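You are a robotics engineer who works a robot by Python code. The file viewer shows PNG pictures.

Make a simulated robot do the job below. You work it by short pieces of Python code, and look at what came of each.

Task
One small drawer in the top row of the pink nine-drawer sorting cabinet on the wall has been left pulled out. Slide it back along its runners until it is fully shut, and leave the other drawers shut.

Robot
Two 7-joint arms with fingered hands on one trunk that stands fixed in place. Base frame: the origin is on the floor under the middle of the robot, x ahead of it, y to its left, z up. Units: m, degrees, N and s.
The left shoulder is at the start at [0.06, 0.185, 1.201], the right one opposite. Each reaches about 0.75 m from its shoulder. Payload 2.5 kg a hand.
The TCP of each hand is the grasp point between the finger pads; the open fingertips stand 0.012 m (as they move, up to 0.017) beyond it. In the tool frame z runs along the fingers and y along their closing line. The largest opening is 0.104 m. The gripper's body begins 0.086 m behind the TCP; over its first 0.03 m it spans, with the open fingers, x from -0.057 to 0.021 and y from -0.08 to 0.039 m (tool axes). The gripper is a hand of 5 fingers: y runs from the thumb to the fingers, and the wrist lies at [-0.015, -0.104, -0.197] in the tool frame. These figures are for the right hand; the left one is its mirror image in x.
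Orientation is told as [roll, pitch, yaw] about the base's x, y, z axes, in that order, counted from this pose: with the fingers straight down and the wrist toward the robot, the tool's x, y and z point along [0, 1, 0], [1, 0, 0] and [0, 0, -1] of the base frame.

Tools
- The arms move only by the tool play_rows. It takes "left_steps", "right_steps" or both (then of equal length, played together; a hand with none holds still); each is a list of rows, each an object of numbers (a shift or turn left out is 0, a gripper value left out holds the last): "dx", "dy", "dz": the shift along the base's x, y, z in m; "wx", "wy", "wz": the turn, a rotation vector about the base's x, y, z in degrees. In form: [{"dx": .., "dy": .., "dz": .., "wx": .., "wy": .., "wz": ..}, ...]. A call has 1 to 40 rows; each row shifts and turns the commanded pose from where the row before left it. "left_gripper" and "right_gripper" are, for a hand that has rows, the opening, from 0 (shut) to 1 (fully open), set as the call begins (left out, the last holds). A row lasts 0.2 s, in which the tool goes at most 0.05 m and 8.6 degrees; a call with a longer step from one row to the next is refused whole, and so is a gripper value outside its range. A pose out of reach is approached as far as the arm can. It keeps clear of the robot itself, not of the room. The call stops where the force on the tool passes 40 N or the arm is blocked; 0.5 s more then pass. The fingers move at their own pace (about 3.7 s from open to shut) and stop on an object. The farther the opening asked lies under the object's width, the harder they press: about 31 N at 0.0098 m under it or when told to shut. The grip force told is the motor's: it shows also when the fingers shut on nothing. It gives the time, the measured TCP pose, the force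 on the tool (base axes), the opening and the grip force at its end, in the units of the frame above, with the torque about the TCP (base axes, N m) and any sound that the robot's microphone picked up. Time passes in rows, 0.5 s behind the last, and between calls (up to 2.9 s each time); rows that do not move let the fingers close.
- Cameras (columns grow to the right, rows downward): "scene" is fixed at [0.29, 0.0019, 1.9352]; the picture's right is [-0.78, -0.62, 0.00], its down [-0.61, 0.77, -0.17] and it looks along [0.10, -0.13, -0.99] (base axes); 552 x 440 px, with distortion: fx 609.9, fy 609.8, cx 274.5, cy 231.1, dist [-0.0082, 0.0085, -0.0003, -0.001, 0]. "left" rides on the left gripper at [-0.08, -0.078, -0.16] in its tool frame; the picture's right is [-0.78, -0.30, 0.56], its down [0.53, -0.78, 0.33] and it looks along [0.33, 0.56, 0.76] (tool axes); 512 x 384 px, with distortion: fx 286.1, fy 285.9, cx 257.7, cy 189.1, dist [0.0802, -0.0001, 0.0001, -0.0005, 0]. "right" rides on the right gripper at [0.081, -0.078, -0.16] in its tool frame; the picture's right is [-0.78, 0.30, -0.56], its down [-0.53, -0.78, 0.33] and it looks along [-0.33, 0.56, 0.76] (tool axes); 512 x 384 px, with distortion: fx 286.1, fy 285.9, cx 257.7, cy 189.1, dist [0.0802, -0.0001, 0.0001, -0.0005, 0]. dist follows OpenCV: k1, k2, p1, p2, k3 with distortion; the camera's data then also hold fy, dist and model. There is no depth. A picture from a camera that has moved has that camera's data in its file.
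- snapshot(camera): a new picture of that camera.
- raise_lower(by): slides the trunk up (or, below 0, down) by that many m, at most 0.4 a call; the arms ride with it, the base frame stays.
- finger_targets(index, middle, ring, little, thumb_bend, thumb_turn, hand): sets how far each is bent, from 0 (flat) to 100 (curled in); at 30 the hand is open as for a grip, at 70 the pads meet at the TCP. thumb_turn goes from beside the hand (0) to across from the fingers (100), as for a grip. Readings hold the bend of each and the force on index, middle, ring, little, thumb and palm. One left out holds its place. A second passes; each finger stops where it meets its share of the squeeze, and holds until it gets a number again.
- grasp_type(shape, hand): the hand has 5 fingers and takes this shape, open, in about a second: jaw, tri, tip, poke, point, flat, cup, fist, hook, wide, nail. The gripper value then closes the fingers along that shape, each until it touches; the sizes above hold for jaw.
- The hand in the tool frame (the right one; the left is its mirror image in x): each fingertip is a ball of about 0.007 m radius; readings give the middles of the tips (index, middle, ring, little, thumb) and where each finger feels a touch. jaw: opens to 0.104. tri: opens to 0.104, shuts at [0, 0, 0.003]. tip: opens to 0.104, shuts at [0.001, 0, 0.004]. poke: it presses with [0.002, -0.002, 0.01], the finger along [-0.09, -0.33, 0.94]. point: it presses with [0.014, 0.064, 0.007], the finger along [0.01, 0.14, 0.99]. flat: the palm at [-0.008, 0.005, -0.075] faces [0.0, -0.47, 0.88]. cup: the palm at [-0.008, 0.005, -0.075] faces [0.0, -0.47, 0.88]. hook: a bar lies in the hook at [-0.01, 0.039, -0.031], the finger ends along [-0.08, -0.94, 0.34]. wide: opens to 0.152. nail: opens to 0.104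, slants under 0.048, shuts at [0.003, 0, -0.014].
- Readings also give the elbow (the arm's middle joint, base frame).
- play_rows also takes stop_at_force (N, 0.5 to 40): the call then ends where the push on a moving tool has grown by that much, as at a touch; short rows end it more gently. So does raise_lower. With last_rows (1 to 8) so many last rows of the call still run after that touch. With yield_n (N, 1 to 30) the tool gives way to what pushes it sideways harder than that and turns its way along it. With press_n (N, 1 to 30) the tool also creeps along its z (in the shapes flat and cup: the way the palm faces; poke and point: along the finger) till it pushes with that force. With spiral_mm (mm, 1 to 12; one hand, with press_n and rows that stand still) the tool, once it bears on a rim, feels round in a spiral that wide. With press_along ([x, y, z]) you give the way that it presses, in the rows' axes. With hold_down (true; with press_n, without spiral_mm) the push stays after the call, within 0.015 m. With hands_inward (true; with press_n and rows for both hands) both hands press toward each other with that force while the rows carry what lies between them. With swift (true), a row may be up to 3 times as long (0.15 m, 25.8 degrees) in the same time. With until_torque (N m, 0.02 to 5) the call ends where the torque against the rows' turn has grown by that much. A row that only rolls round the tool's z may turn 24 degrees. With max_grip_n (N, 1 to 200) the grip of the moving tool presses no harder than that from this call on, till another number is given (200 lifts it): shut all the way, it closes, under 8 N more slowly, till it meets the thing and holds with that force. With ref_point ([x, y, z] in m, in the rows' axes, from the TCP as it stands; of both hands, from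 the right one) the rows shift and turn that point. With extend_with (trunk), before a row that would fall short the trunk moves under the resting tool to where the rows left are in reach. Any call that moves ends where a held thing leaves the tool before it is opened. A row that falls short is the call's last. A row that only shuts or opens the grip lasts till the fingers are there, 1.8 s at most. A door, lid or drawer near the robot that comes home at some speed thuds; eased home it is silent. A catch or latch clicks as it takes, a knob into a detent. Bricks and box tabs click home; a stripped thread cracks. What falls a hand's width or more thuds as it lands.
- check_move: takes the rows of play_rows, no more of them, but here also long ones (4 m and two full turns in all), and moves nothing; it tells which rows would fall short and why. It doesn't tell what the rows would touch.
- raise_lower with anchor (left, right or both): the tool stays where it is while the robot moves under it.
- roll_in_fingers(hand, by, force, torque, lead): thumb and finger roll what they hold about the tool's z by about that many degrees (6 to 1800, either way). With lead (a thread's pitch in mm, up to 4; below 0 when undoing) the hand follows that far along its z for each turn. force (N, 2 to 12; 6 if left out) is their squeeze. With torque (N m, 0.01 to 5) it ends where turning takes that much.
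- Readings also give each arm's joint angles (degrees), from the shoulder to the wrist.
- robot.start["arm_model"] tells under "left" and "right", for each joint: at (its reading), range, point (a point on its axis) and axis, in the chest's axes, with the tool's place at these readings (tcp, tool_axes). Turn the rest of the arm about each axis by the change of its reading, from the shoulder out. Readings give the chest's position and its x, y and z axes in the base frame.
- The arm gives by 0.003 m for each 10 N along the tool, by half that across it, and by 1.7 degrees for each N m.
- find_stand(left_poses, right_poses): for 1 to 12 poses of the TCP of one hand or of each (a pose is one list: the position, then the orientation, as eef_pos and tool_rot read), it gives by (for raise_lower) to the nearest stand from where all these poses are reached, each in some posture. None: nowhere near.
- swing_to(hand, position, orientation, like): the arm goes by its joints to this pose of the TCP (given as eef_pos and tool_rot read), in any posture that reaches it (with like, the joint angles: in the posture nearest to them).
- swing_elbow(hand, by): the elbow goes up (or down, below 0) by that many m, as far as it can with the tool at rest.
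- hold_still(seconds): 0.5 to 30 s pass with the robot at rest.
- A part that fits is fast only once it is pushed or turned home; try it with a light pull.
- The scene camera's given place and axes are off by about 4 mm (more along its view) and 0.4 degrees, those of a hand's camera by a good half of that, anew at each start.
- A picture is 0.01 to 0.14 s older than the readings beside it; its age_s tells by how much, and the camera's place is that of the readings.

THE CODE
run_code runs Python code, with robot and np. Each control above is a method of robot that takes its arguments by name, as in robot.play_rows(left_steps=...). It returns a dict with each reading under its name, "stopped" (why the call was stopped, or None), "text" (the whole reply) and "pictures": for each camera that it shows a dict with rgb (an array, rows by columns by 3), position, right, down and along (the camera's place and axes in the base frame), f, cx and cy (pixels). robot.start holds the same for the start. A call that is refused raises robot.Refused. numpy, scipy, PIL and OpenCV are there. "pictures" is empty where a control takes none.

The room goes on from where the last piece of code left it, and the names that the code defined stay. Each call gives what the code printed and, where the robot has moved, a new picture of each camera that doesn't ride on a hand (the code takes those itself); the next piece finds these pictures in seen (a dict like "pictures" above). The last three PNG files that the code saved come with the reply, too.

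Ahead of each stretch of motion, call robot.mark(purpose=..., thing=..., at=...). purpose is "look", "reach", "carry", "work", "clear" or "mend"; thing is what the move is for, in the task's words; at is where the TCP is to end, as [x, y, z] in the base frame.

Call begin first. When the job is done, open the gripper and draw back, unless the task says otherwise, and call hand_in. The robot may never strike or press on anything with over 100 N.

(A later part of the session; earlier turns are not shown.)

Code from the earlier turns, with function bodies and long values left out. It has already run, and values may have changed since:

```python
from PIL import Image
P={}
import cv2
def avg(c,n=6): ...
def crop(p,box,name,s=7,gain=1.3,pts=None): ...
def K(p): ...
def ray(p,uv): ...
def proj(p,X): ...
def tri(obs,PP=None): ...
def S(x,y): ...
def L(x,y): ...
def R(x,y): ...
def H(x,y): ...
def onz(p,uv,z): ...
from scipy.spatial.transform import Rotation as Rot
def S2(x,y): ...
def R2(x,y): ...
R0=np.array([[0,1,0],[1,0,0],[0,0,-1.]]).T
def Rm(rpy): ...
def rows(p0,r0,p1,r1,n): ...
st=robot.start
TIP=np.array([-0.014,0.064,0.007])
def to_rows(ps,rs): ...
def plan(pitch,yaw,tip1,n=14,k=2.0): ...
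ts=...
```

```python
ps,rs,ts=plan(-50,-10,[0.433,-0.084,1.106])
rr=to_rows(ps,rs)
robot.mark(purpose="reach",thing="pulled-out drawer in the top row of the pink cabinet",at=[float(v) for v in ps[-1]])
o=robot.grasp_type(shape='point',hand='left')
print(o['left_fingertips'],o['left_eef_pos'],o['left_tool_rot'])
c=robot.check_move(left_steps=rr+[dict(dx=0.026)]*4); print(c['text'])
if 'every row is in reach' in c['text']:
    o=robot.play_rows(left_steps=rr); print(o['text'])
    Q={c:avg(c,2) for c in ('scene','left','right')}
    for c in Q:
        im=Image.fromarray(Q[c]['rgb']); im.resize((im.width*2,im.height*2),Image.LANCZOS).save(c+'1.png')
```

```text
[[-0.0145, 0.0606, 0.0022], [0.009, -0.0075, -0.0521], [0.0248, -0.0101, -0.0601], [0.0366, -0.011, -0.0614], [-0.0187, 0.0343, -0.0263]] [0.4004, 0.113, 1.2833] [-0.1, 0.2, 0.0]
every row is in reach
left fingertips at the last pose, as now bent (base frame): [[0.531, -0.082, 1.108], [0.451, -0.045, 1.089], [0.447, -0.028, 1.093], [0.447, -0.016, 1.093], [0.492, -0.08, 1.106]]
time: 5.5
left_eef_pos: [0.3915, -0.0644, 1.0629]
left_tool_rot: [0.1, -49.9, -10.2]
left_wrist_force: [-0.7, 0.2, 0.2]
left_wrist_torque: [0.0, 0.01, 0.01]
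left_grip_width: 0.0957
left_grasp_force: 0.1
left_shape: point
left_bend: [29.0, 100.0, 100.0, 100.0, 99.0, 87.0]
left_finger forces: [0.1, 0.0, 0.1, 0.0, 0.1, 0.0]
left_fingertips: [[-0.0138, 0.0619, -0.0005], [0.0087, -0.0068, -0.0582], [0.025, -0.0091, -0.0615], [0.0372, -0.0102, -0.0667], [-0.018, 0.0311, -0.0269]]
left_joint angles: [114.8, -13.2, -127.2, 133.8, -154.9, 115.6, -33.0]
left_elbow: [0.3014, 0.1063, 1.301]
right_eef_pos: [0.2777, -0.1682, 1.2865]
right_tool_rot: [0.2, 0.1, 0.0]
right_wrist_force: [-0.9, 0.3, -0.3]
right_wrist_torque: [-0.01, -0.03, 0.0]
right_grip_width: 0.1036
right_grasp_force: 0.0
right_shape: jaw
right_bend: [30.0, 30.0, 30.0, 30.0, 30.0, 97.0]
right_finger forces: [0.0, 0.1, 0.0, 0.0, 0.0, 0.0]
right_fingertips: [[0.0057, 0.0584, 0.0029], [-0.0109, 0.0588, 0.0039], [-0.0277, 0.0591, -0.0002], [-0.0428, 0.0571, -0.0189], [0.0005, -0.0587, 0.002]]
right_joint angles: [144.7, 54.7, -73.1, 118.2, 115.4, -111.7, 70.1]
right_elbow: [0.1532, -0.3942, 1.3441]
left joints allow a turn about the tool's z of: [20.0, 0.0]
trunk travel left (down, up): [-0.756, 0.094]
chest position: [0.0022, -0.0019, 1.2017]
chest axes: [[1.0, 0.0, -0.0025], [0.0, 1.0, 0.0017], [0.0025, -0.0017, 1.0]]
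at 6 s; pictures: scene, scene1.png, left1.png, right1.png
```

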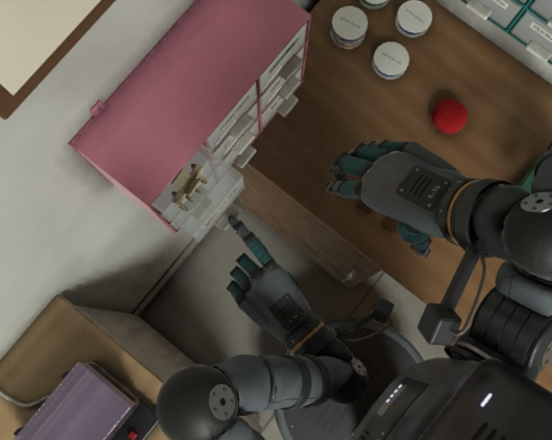

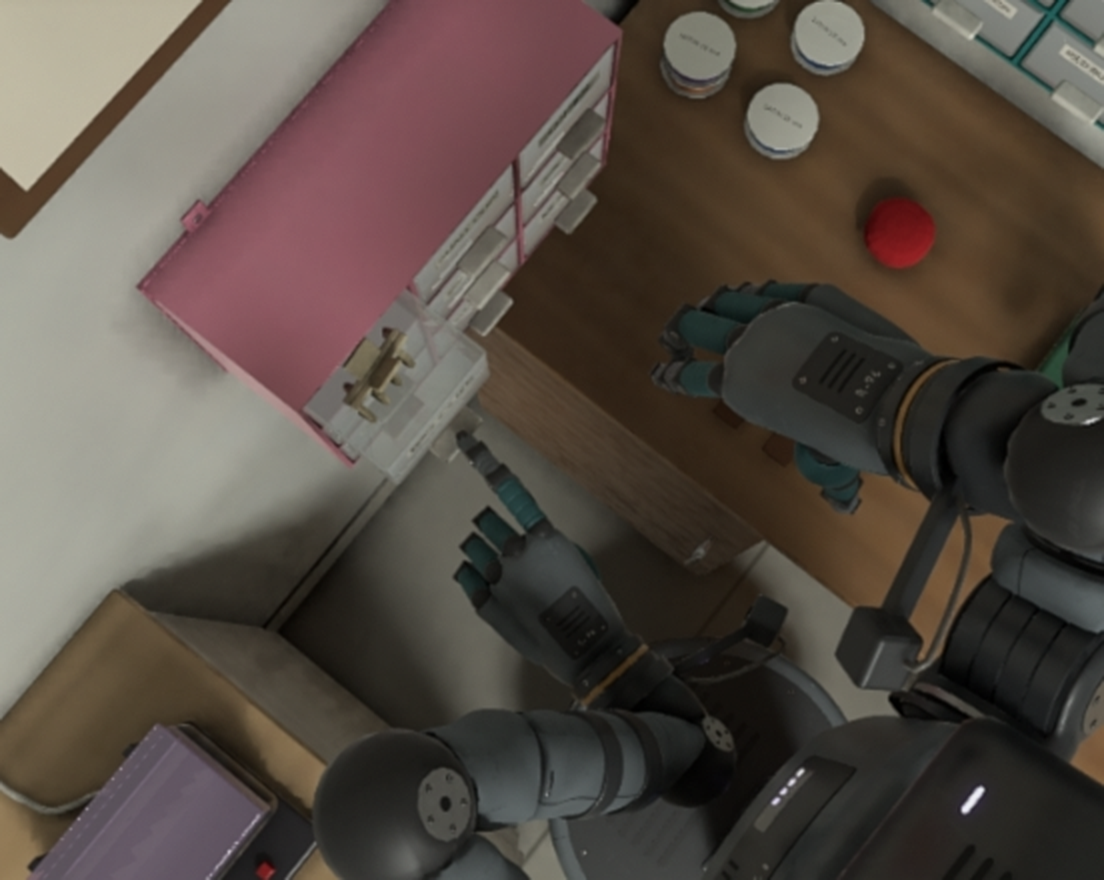

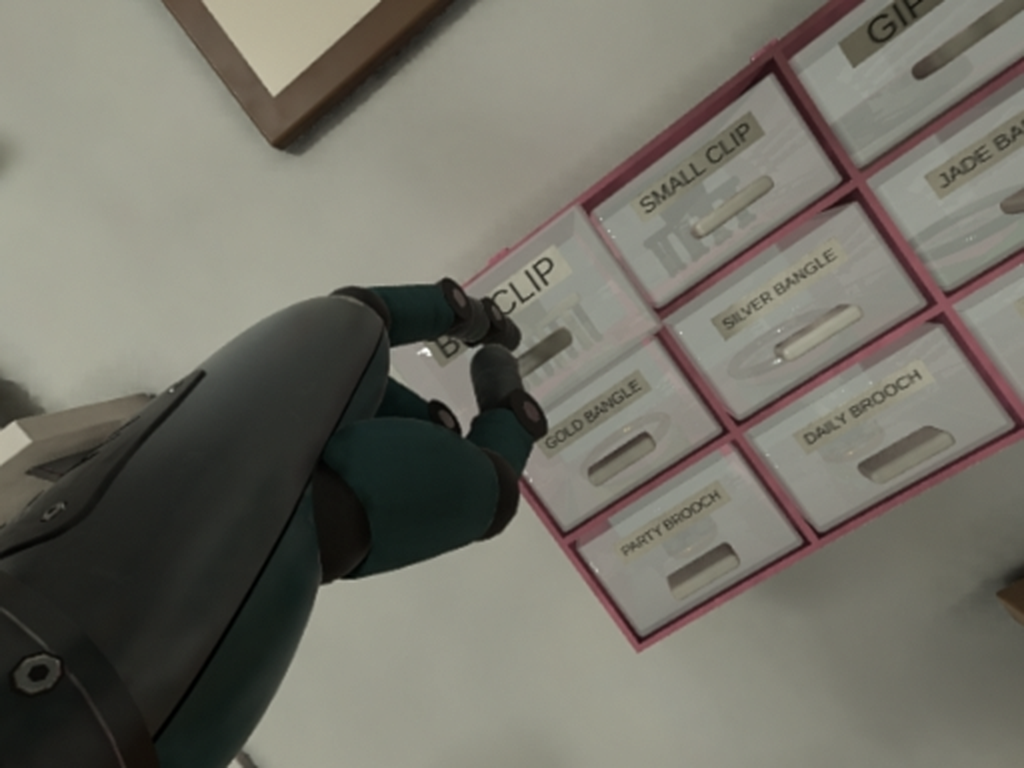

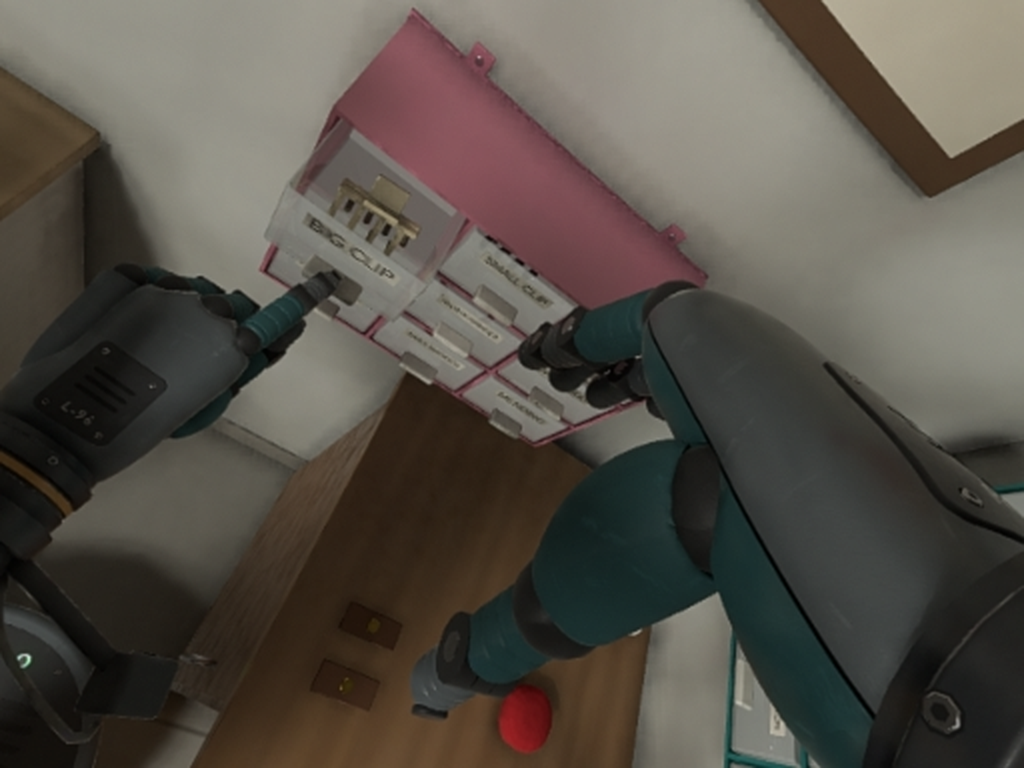

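```python
def tipc(o): return np.array(o['left_eef_pos'])+Rm(o['left_tool_rot']).as_matrix()@R0@np.array(o['left_fingertips'][0])
print(tipc(o), {c:proj(Q[c],tipc(o))*2 for c in Q})
push=[dict(dx=0.0045,dz=-0.002)]*3+[dict(dx=0.005)]*14+[dict(dx=0.002)]*9
c=robot.check_move(left_steps=push); print(c['text'])
if 'every row is in reach' in c['text']:
    p=np.array(o['left_eef_pos'])
    robot.mark(purpose="work",thing="pulled-out drawer in the top row of the pink cabinet",at=[float(p[0]+0.094),float(p[1]),float(p[2]-0.006)])
    o=robot.play_rows(left_steps=push,stop_at_force=7); print(o['text']); print(o['stopped'],tipc(o))
    Q={c:avg(c,2) for c in ('scene','left','right')}
    crop(Q['scene'],(130,100,270,240),'a.png')
    crop(Q['left'],(200,60,420,280),'b.png',s=4)
    crop(Q['right'],(120,40,300,200),'c.png',s=6)
```

```text
[ 0.42793891 -0.08497886  1.11055518] {'scene': array([[471.01263518, 442.23705635]]), 'left': array([[503.88957449, 320.67444463]]), 'right': array([[331.50786821, 278.4566698 ]])}
every row is in reach
left fingertips at the last pose, as now bent (base frame): [[0.528, -0.082, 1.104], [0.445, -0.044, 1.088], [0.443, -0.028, 1.089], [0.441, -0.015, 1.092], [0.488, -0.079, 1.097]]
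time: 10.3
left_eef_pos: [0.4738, -0.0615, 1.0571]
left_tool_rot: [0.1, -51.0, -10.4]
left_wrist_force: [-3.6, 1.2, 1.5]
left_wrist_torque: [-0.07, -0.29, -0.1]
left_grip_width: 0.0002
left_grasp_force: 0.1
left_shape: point
left_bend: [28.0, 100.0, 100.0, 100.0, 99.0, 87.0]
left_finger forces: [5.1, 0.1, 0.0, 0.0, 0.0, 0.0]
left_fingertips: [[-0.0122, 0.0621, 0.0008], [0.0087, -0.0068, -0.0582], [0.025, -0.0091, -0.0615], [0.0372, -0.0102, -0.0667], [-0.018, 0.0311, -0.0269]]
left_touch: [[-0.0124, 0.0628, 0.0053], -, -, -, -]
left_joint angles: [115.6, -6.1, -134.9, 120.6, -164.7, 97.1, -36.4]
left_elbow: [0.3068, 0.1433, 1.3024]
right_eef_pos: [0.2777, -0.1681, 1.2864]
right_tool_rot: [0.2, 0.1, -0.1]
right_wrist_force: [0.0, -0.3, -0.6]
right_wrist_torque: [0.01, -0.03, 0.0]
right_grip_width: 0.1036
right_grasp_force: 0.1
right_shape: jaw
right_bend: [30.0, 30.0, 30.0, 30.0, 30.0, 97.0]
right_finger forces: [0.0, 0.1, 0.0, 0.1, 0.1, 0.0]
right_fingertips: [[0.0057, 0.0584, 0.0029], [-0.0109, 0.0588, 0.0039], [-0.0277, 0.0591, -0.0002], [-0.0428, 0.0571, -0.0189], [0.0005, -0.0587, 0.002]]
right_joint angles: [144.6, 54.7, -73.1, 117.9, 115.2, -111.7, 69.8]
right_elbow: [0.1557, -0.3929, 1.342]
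left joints allow a turn about the tool's z of: [10.0, -300.0]
trunk travel left (down, up): [-0.756, 0.094]
chest position: [0.0024, -0.002, 1.1999]
chest axes: [[1.0, 0.0001, -0.0016], [-0.0001, 1.0, 0.0012], [0.0016, -0.0012, 1.0]]
stopped in row 21 (left hand): the force on the tool changed by as much as was asked; the commanded pose now lies on the row's line, as far along as the tool got
stopped in row 21 (left hand): the force on the tool changed by as much as was asked; the commanded pose now lies on the row's line, as far along as the tool got [ 0.51066446 -0.08066823  1.10484391]
at 10 s; pictures: scene, a.png, b.png, c.png
```

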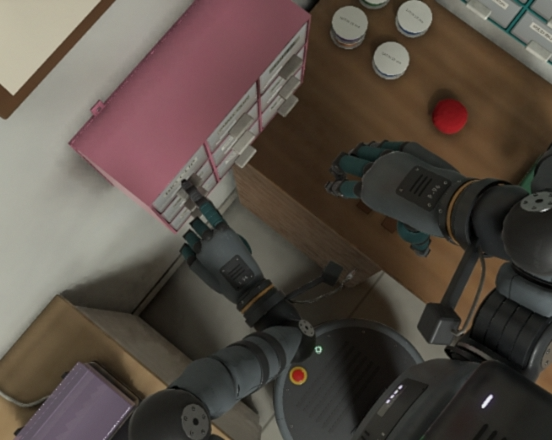

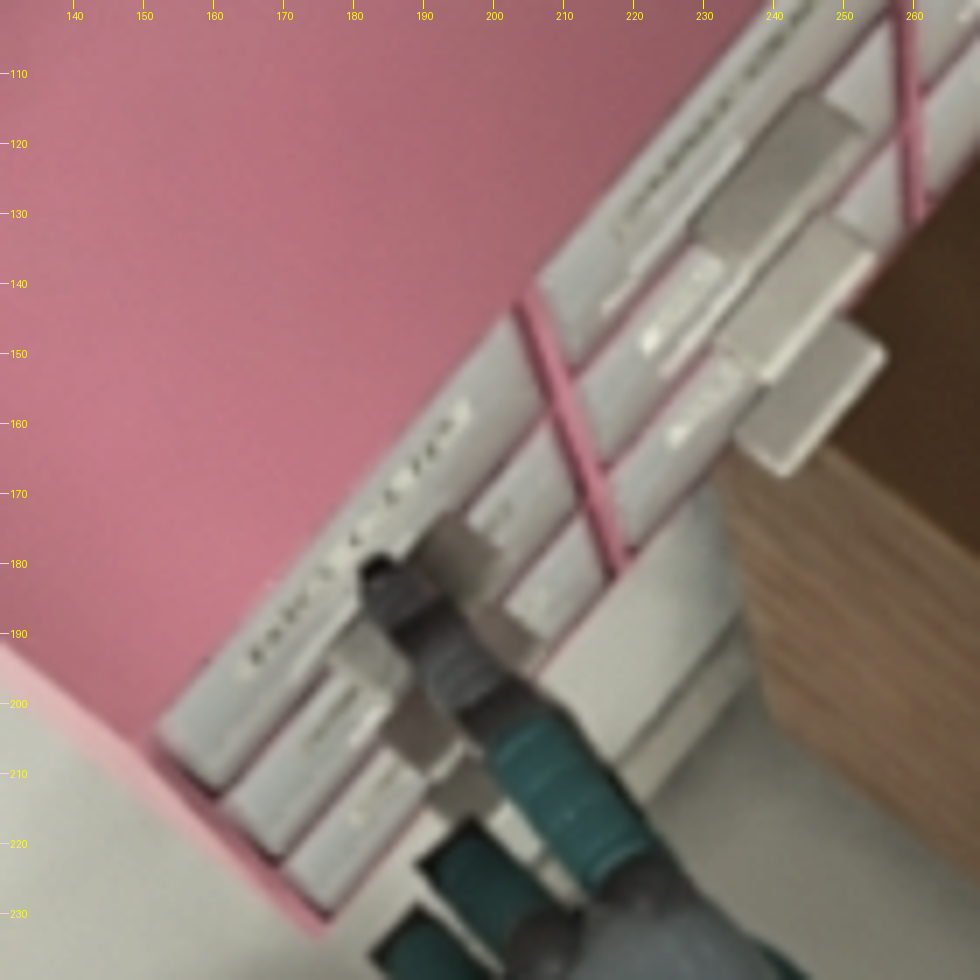

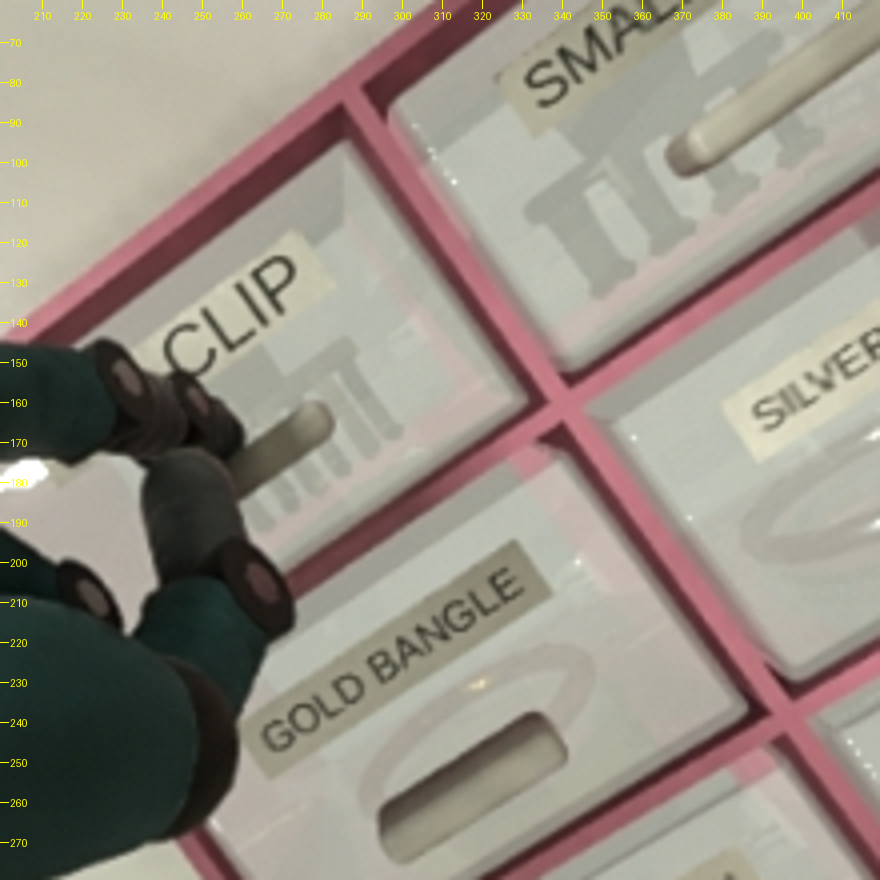

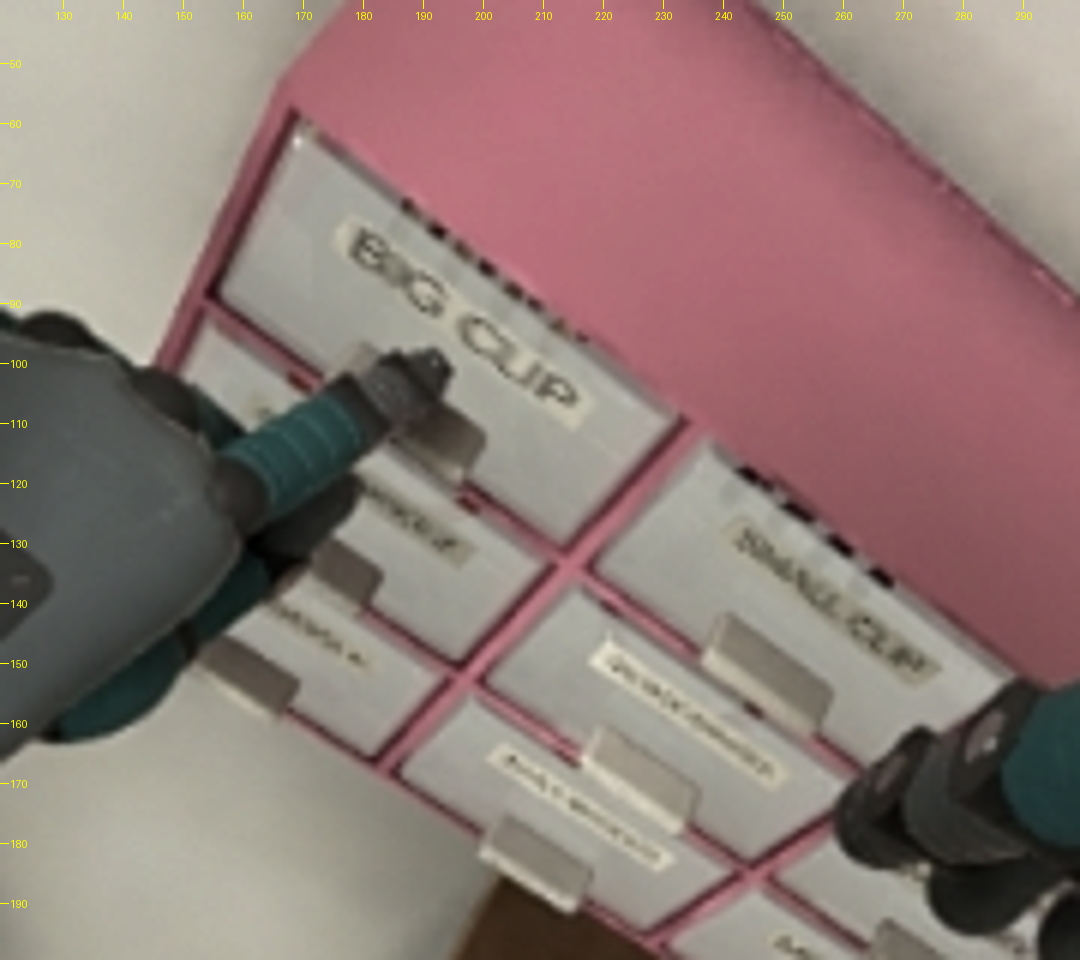

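```python
Q={c:avg(c,5) for c in ('scene','left','right')}
def rect(p,fn,W,Hh):
    u,v=np.meshgrid(np.arange(W),np.arange(Hh))
    uv=proj(p,fn(u.ravel(),v.ravel())).astype(np.float32).reshape(Hh,W,2)
    return np.clip(cv2.remap(p['rgb'],uv[...,0],uv[...,1],cv2.INTER_CUBIC)*1.3,0,255).astype(np.uint8)
s=0.0003
a=rect(Q['scene'],lambda u,v:np.stack([0.56-v*s,-0.01-u*s,np.full(u.shape,1.085)],1),1300,300)
b=rect(Q['right'],lambda u,v:np.stack([0.59-v*s,-0.01-u*s,np.full(u.shape,1.085)],1),1300,400)
Image.fromarray(np.vstack([a,b])).save('a.png')
c=rect(Q['left'],lambda u,v:np.stack([np.full(u.shape,0.522),-0.01-u*s,1.15-v*s],1),1300,900)
Image.fromarray(c).save('b.png')
```

```text
at 10 s; pictures: a.png, b.png
```

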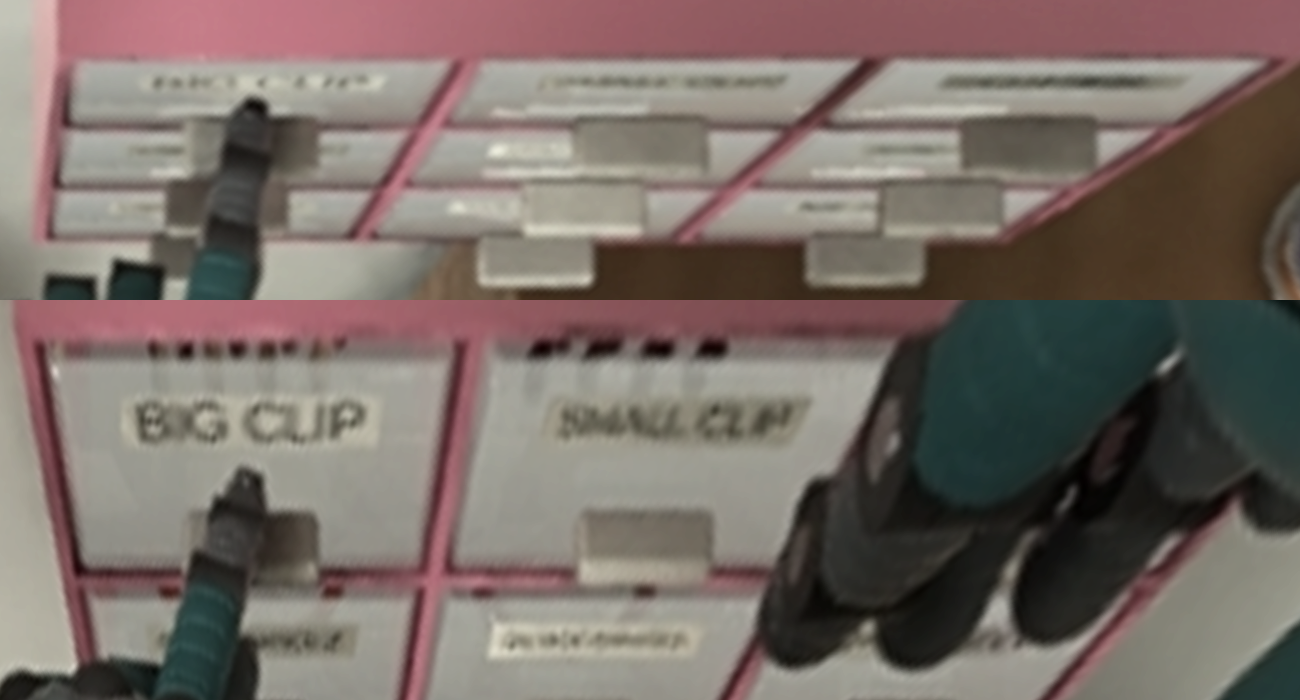

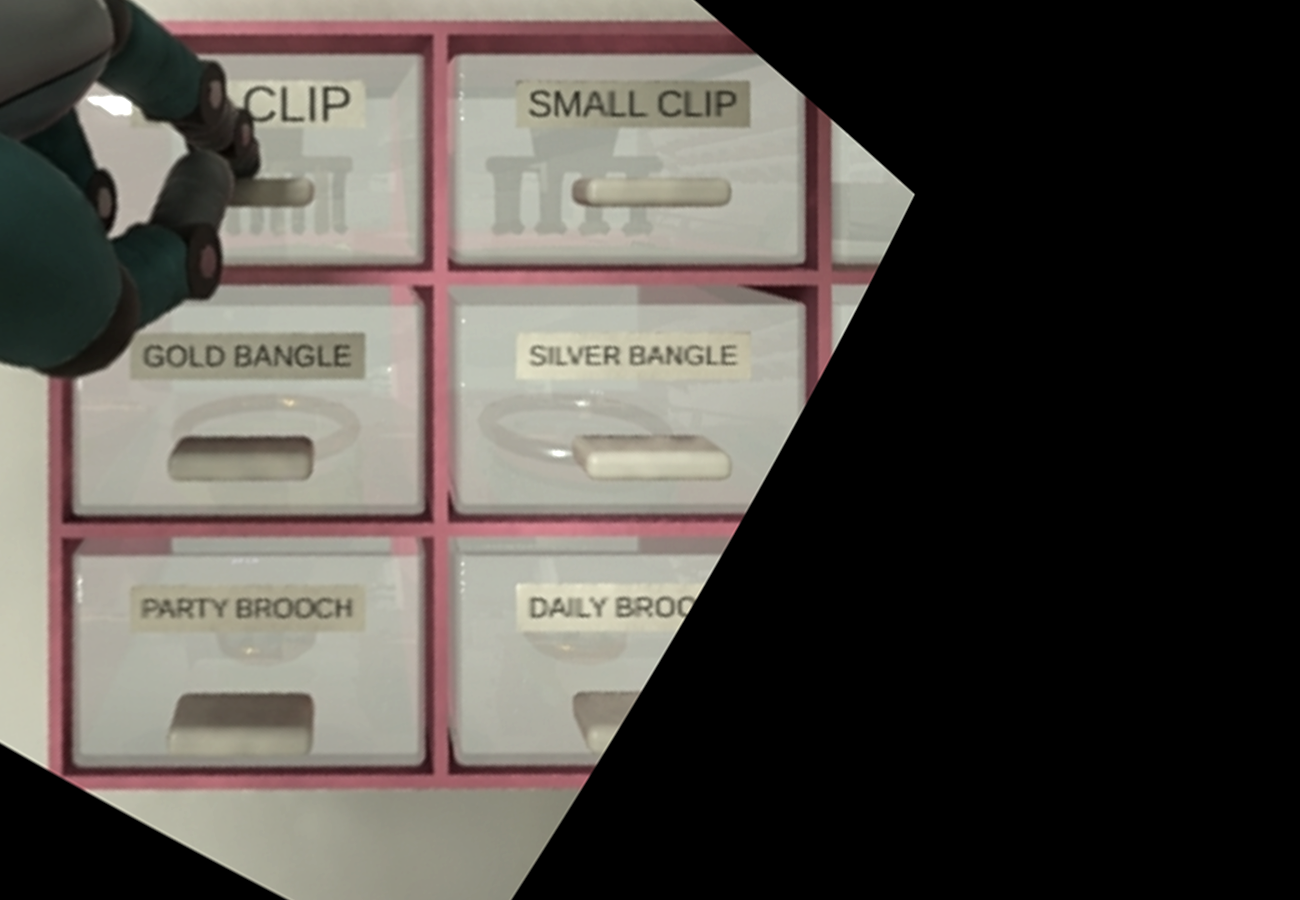

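```python
back=[dict(dx=-0.006),dict(dx=-0.014,dy=0.002,dz=0.003),dict(dx=-0.02,dy=0.012,dz=0.008),dict(dx=-0.02,dy=0.02,dz=0.01),dict(dx=-0.014,dy=0.018,dz=0.008),dict(dx=-0.006,dy=0.008,dz=0.004)]
c=robot.check_move(left_steps=back); print(c['text'])
if 'every row is in reach' in c['text']:
    p=np.array(o['left_eef_pos'])+[sum(r.get(k,0) for r in back) for k in ('dx','dy','dz')]
    robot.mark(purpose="clear",thing="drawer in the top row of the pink cabinet",at=[float(v) for v in p])
    o=robot.play_rows(left_steps=back,left_gripper=1.0); print(o['stopped'],o['left_bend'],o['left_grip_width'],o['left_shape'])
    if o['stopped'] is None and max(o['left_bend'][:4])>60:
        o=robot.grasp_type(shape='jaw',hand='left')
    print(o['text'])
    Q={c:avg(c,4) for c in ('scene','left','right')}
    a=rect(Q['scene'],lambda u,v:np.stack([0.56-v*s,-0.01-u*s,np.full(u.shape,1.085)],1),1300,300)
    b=rect(Q['right'],lambda u,v:np.stack([0.59-v*s,-0.01-u*s,np.full(u.shape,1.085)],1),1300,400)
    Image.fromarray(np.vstack([a,b])).save('a.png')
    for c in ('left','right'):
        im=Image.fromarray(Q[c]['rgb']); im.resize((im.width*2,im.height*2),Image.LANCZOS).save(c+'2.png')
```

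```text
left hand would fall short: row 6 (row 6: joint 4, 5, 6 at its end (1 is at the shoulder); short by 0.008 m and 0.0 degrees; the last pose is in reach with the trunk moved by 0.05 m; with extend_with the robot looks for a place from which the rows are in reach)
left fingertips at the last pose, as now bent (base frame): [[0.434, -0.022, 1.136], [0.35, 0.016, 1.121], [0.349, 0.032, 1.122], [0.346, 0.045, 1.125], [0.393, -0.019, 1.13]]
at 10 s; pictures: scene
```

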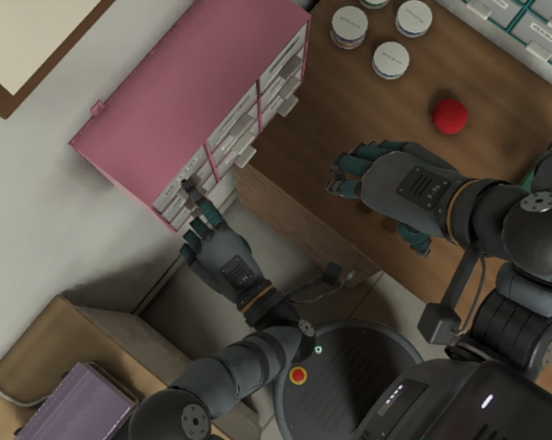

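```python
back=[dict(dx=-0.006),dict(dx=-0.015,dy=0.001),dict(dx=-0.022,dy=0.005),dict(dx=-0.02,dy=0.007),dict(dx=-0.011,dy=0.005),dict(dx=-0.004,dy=0.002)]
c=robot.check_move(left_steps=back); print(c['text'])
if 'every row is in reach' in c['text']:
    p=np.array(o['left_eef_pos'])+[sum(r.get(k,0) for r in back) for k in ('dx','dy','dz')]
    robot.mark(purpose="clear",thing="drawer in the top row of the pink cabinet",at=[float(v) for v in p])
    o=robot.play_rows(left_steps=back,left_gripper=1.0); print(o['stopped'],o['left_bend'],o['left_grip_width'],o['left_shape'])
    if o['stopped'] is None and max(o['left_bend'][:4])>60:
        o=robot.grasp_type(shape='jaw',hand='left')
    print(o['text'])
    Q={c:avg(c,4) for c in ('scene','left','right')}
    a=rect(Q['scene'],lambda u,v:np.stack([0.56-v*s,-0.01-u*s,np.full(u.shape,1.085)],1),1300,300)
    b=rect(Q['right'],lambda u,v:np.stack([0.59-v*s,-0.01-u*s,np.full(u.shape,1.085)],1),1300,400)
    Image.fromarray(np.vstack([a,b])).save('a.png')
    for c in ('left','right'):
        im=Image.fromarray(Q[c]['rgb']); im.resize((im.width*2,im.height*2),Image.LANCZOS).save(c+'2.png')
```

```text
every row is in reach
left fingertips at the last pose, as now bent (base frame): [[0.436, -0.062, 1.103], [0.352, -0.024, 1.088], [0.351, -0.008, 1.089], [0.348, 0.005, 1.092], [0.395, -0.059, 1.097]]
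None [28.0, 100.0, 100.0, 100.0, 99.0, 87.0] 0.0002 point
time: 12.9
left_eef_pos: [0.3984, -0.0415, 1.0554]
left_tool_rot: [0.2, -50.0, -10.2]
left_wrist_force: [-0.2, -0.2, -0.1]
left_wrist_torque: [0.0, 0.01, 0.03]
left_grip_width: 0.0981
left_grasp_force: 0.0
left_shape: jaw
left_bend: [30.0, 33.0, 34.0, 41.0, 33.0, 97.0]
left_finger forces: [0.0, 0.0, 0.0, 0.0, 0.1, 0.1]
left_fingertips: [[-0.0062, 0.0576, 0.0027], [0.0098, 0.0549, 0.0052], [0.0276, 0.0541, 0.0019], [0.0432, 0.0471, -0.0143], [-0.0007, -0.0548, 0.0034]]
left_joint angles: [113.5, -8.6, -131.1, 136.2, -160.4, 115.5, -33.4]
left_elbow: [0.3103, 0.1283, 1.2928]
right_eef_pos: [0.2779, -0.168, 1.2864]
right_tool_rot: [0.2, 0.1, 0.0]
right_wrist_force: [0.1, -0.1, -0.3]
right_wrist_torque: [0.0, 0.01, 0.02]
right_grip_width: 0.1036
right_grasp_force: 0.0
right_shape: jaw
right_bend: [30.0, 30.0, 30.0, 30.0, 30.0, 97.0]
right_finger forces: [0.0, 0.1, 0.0, 0.0, 0.0, 0.0]
right_fingertips: [[0.0057, 0.0584, 0.0029], [-0.0109, 0.0588, 0.0039], [-0.0277, 0.0591, -0.0002], [-0.0428, 0.0571, -0.0189], [0.0005, -0.0587, 0.002]]
right_joint angles: [144.8, 54.6, -73.0, 117.9, 115.4, -111.8, 70.0]
right_elbow: [0.1542, -0.3966, 1.3442]
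trunk travel left (down, up): [-0.756, 0.094]
chest position: [0.0038, -0.0015, 1.2]
chest axes: [[1.0, 0.0, -0.0027], [0.0, 1.0, 0.0015], [0.0027, -0.0015, 1.0]]
at 13 s; pictures: scene, a.png, left2.png, right2.png
```

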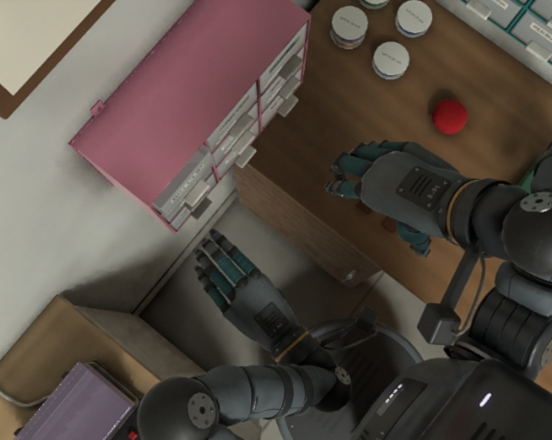

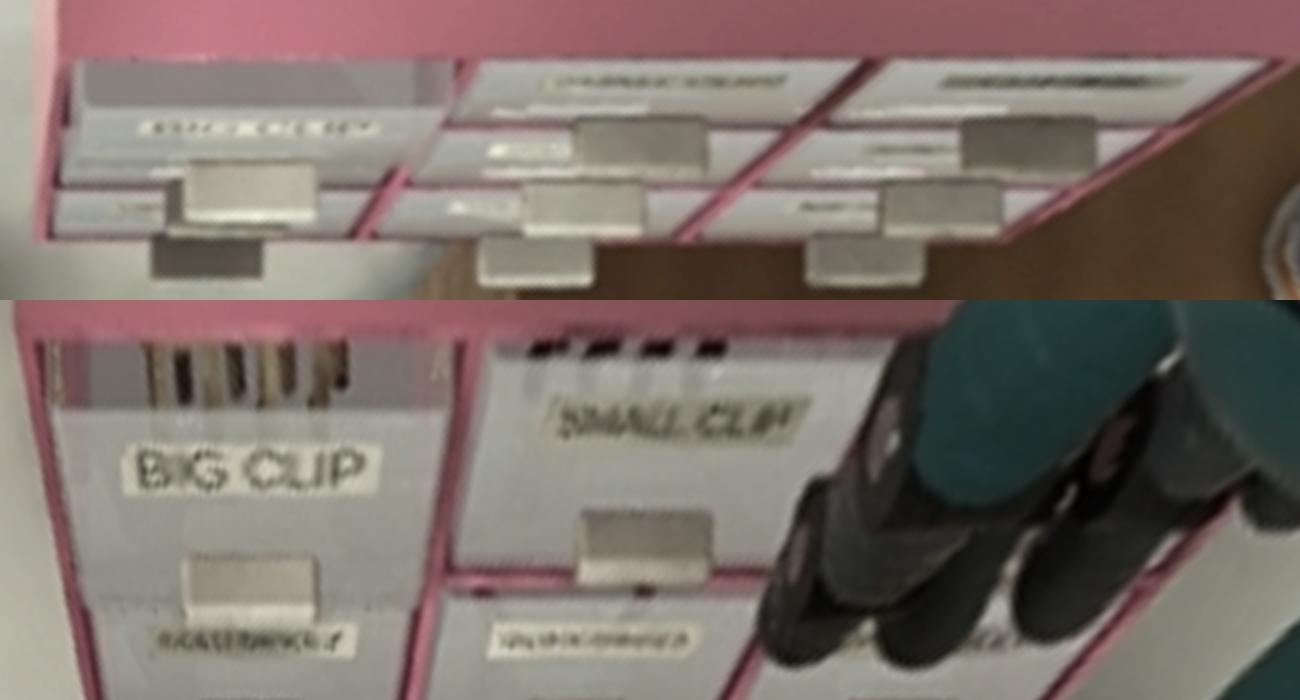

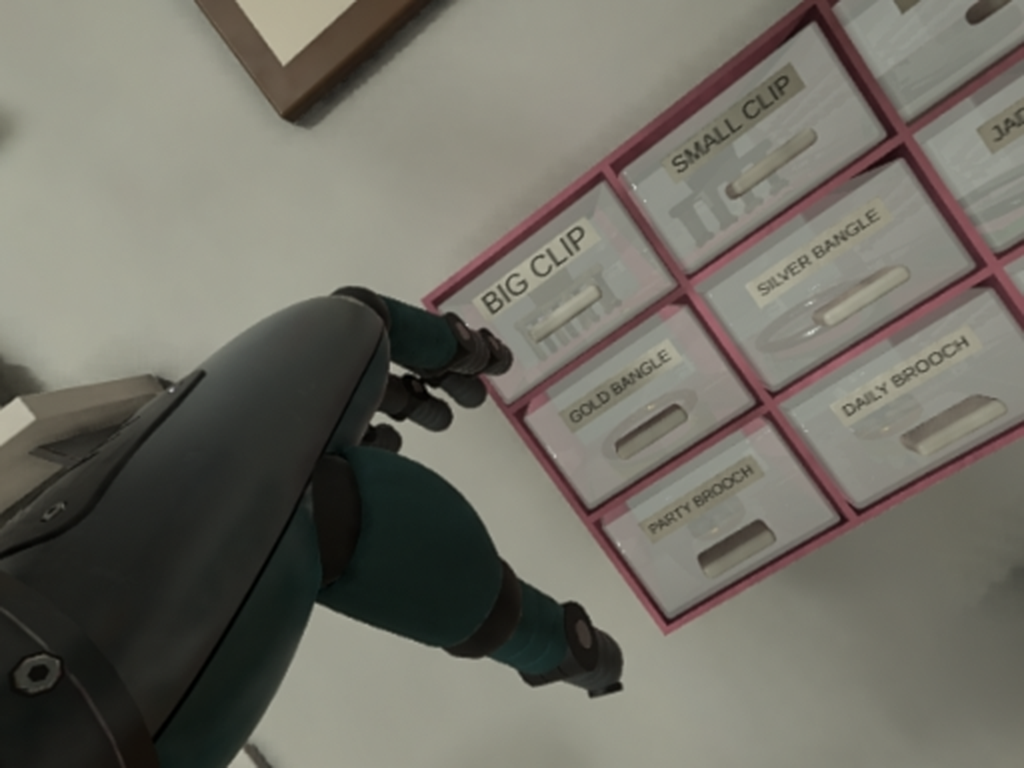

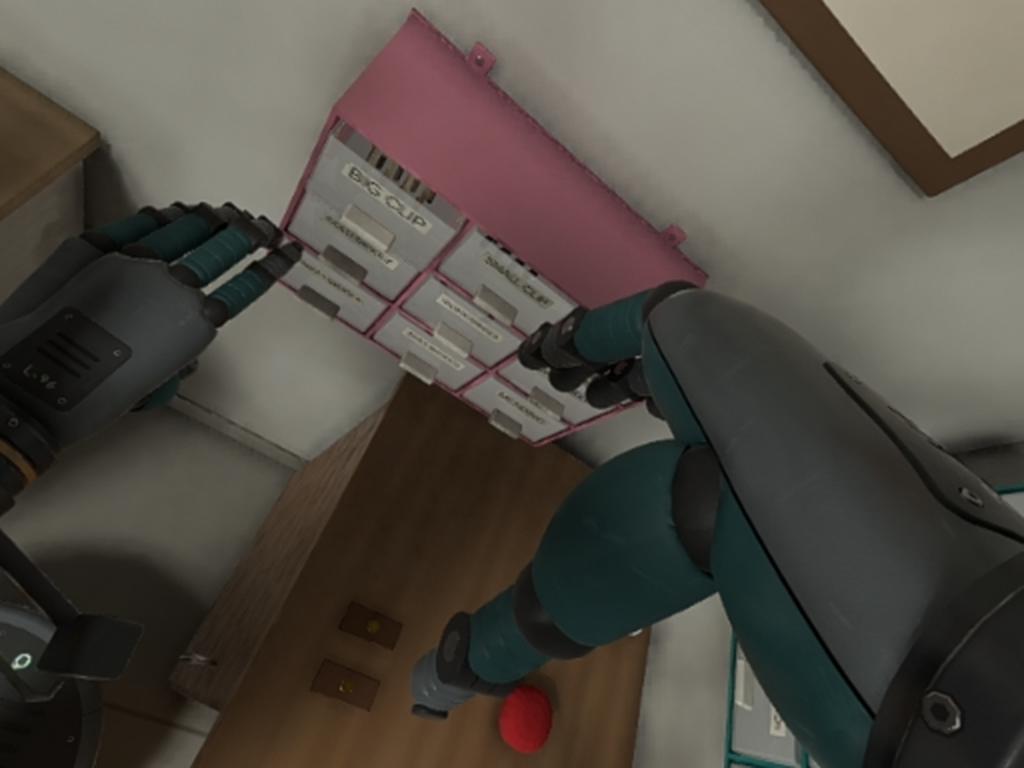

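```python
Q={c:avg(c,4) for c in ('scene','left','right')}
a=rect(Q['scene'],lambda u,v:np.stack([0.56-v*s,-0.01-u*s,np.full(u.shape,1.085)],1),1300,300)
Image.fromarray(a).save('a.png')
def onx(p,uv,x):
    o_,d=ray(p,uv);return o_+d*(x-o_[0])/d[0]
crop(Q['left'],(200,70,360,230),'b.png',s=6)
crop(Q['right'],(130,40,270,180),'c.png',s=7)
PP=dict(Q); PP['left0']=P['left']
for k,ob in {'cab top front left':dict(scene=S(136,600),left0=L(130,385),right=R(335,98),left=H(421,300)),
 'cab bottom front left':dict(scene=S(318,799),left0=L(314,888),right=R(68,672),left=H(667,634))}.items():
    print(k,*tri(ob,PP)); print(' left only',*tri({c:ob[c] for c in ('left','left0')},PP))
o=robot.snapshot(camera='left'); print(o['text'])
```

```text
cab top front left [ 0.5234321  -0.02536521  1.14257968] {'scene': [0.9, 1.9], 'left0': [-0.0, -1.9], 'right': [-1.0, -1.5], 'left': [2.2, -0.3]}
 left only [ 0.52080646 -0.02387806  1.1433795 ] {'left': [0.1, -0.1], 'left0': [-0.1, 0.1]}
cab bottom front left [ 0.52433926 -0.02468456  0.91138999] {'scene': [1.6, 1.4], 'left0': [-0.5, -1.6], 'right': [0.0, -1.3], 'left': [1.2, 1.2]}
 left only [ 0.52059004 -0.02417734  0.91507865] {'left': [-0.5, 0.8], 'left0': [0.4, -0.5]}
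taken
at 13 s; pictures: a.png, b.png, c.png
```

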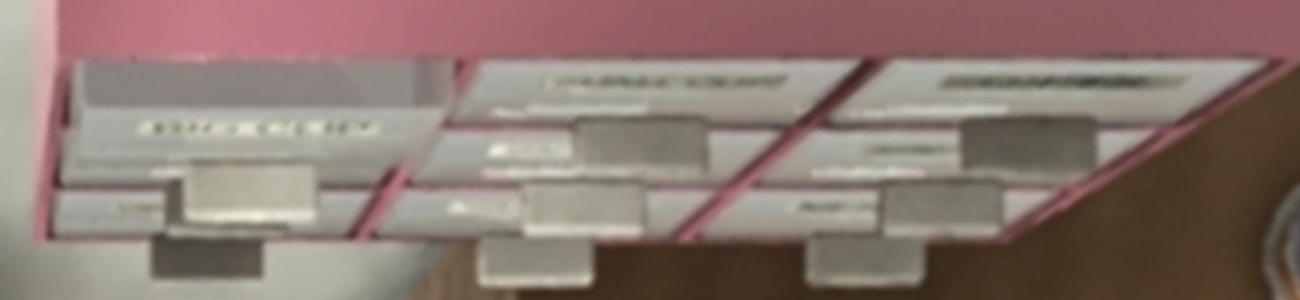

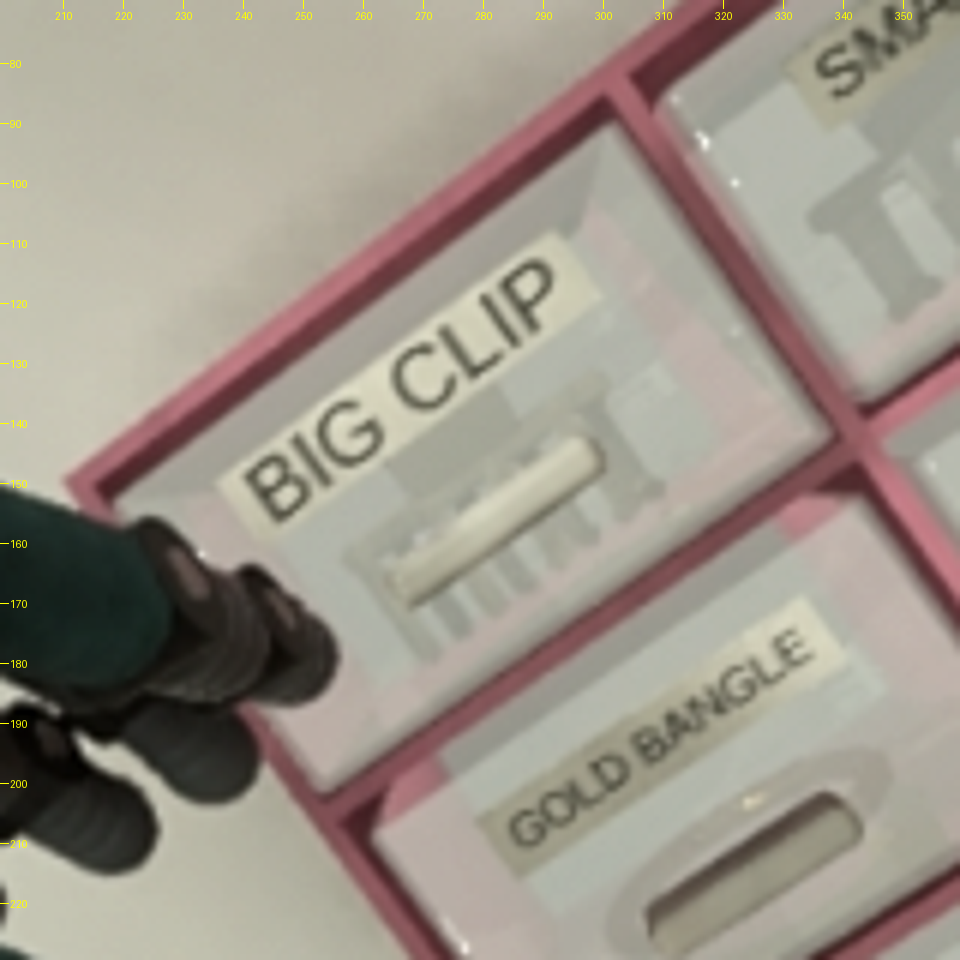

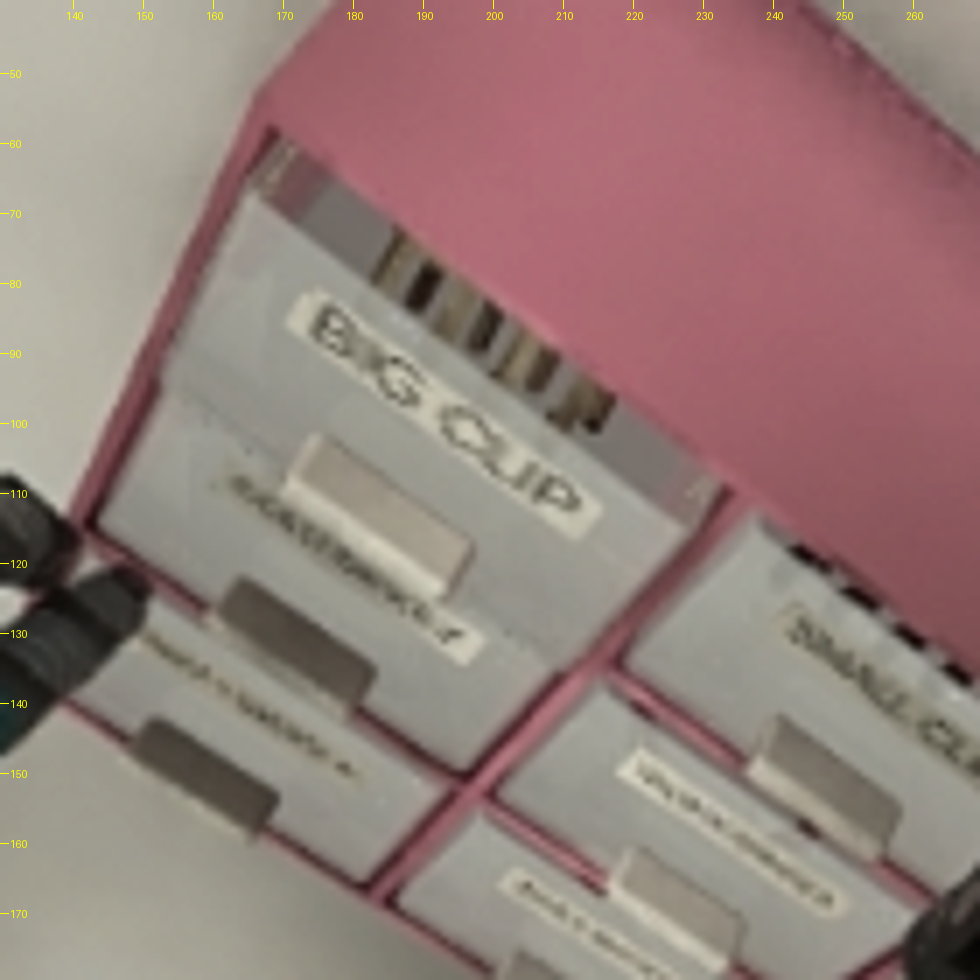

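```python
p=np.array([0.3984,-0.0415,1.0554]); M=Rm([0.2,-50,-10.2]).as_matrix()@R0
ft=np.array(st['left_fingertips']); W=p+ft@M.T; print(W.round(4))
d=np.array([0.486,-0.079,1.118])-W[1]; print(d)
fx=np.array([.08,.2,.3,.27,.15]); fy=np.array([.12,.3,.33,.2,.05])
go=[dict(dx=float(d[0]*a),dy=float(d[1]*b),dz=float(d[2]*b)) for a,b in zip(fx,fy)]
push=[dict(dx=0.004)]*5+[dict(dx=0.0015)]*12
c=robot.check_move(left_steps=go+push); print(c['text'])
if 'every row is in reach' in c['text']:
    robot.mark(purpose="mend",thing="drawer in the top row of the pink cabinet",at=[float(v) for v in p+d+[0.026,0,0]])
    o=robot.play_rows(left_steps=go); print(o['stopped'],o['left_eef_pos'],o['left_wrist_force'])
    o=robot.play_rows(left_steps=push,stop_at_force=7); print(o['text'])
    print((np.array(o['left_eef_pos'])+np.array(o['left_fingertips'])@(Rm(o['left_tool_rot']).as_matrix()@R0).T).round(4))
    Q={c:avg(c,4) for c in ('scene','left','right')}
    a=rect(Q['scene'],lambda u,v:np.stack([0.56-v*s,-0.01-u*s,np.full(u.shape,1.085)],1),1300,300)
    b=rect(Q['right'],lambda u,v:np.stack([0.59-v*s,-0.01-u*s,np.full(u.shape,1.085)],1),1300,400)
    Image.fromarray(np.vstack([a,b])).save('a.png')
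    Image.fromarray(rect(Q['left'],lambda u,v:np.stack([np.full(u.shape,0.521),-0.01-u*s,1.15-v*s],1),1000,900)).save('b.png')
```

```text
[[ 0.4368 -0.0539  1.098 ]
 [ 0.4408 -0.0374  1.0981]
 [ 0.4405 -0.0205  1.1018]
 [ 0.4282 -0.003   1.1111]
 [ 0.3624 -0.0352  1.0095]]
[ 0.04518724 -0.04156752  0.01987211]
every row is in reach
left fingertips at the last pose, as now bent (base frame): [[0.52, -0.096, 1.119], [0.522, -0.079, 1.115], [0.522, -0.062, 1.116], [0.508, -0.044, 1.122], [0.45, -0.079, 1.033]]
None [0.4429, -0.0824, 1.077] [0.4, 0.6, 0.0]
time: 17.9
left_eef_pos: [0.4699, -0.0841, 1.0775]
left_tool_rot: [0.1, -50.6, -10.0]
left_wrist_force: [-3.9, 0.3, 1.2]
left_wrist_torque: [-0.05, -0.15, 0.06]
left_grip_width: 0.0971
left_grasp_force: 0.0
left_shape: jaw
left_bend: [30.0, 30.0, 31.0, 30.0, 35.0, 97.0]
left_finger forces: [0.1, 0.9, 2.7, 0.1, 0.0, 0.0]
left_fingertips: [[-0.0062, 0.0576, 0.0027], [0.0109, 0.0591, 0.0047], [0.0282, 0.0591, 0.0006], [0.0427, 0.0572, -0.0191], [0.0, -0.0593, 0.0011]]
left_touch: [-, [0.0152, 0.0621, 0.012], [0.0324, 0.0624, 0.007], -, -]
left_joint angles: [112.8, -3.9, -126.0, 119.2, -164.1, 98.5, -46.1]
left_elbow: [0.3123, 0.1515, 1.2937]
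right_eef_pos: [0.2781, -0.168, 1.2863]
right_tool_rot: [0.2, 0.1, 0.0]
right_wrist_force: [0.1, -0.4, -0.2]
right_wrist_torque: [0.0, 0.02, 0.02]
right_grip_width: 0.1036
right_grasp_force: 0.1
right_shape: jaw
right_bend: [30.0, 30.0, 30.0, 30.0, 30.0, 97.0]
right_finger forces: [0.0, 0.0, 0.0, 0.1, 0.1, 0.0]
right_fingertips: [[0.0057, 0.0584, 0.0029], [-0.0109, 0.0588, 0.0039], [-0.0277, 0.0591, -0.0002], [-0.0428, 0.0571, -0.0189], [0.0005, -0.0587, 0.002]]
right_joint angles: [144.6, 54.6, -73.1, 117.9, 115.2, -111.8, 69.9]
right_elbow: [0.1545, -0.3992, 1.3428]
left joints allow a turn about the tool's z of: [10.0, -120.0]
trunk travel left (down, up): [-0.755, 0.095]
chest position: [0.0029, -0.0007, 1.1994]
chest axes: [[1.0, 0.0, -0.002], [0.0, 1.0, 0.0015], [0.002, -0.0015, 1.0]]
heard: thud
stopped in row 13 (left hand): the force on the tool changed by as much as was asked; the commanded pose now lies on the row's line, as far along as the tool got
[[ 0.5069 -0.0969  1.1203]
 [ 0.5123 -0.0805  1.1202]
 [ 0.5122 -0.0629  1.1228]
 [ 0.4985 -0.0458  1.1339]
 [ 0.4337 -0.0777  1.031 ]]
at 23 s; pictures: scene, a.png, b.png
```

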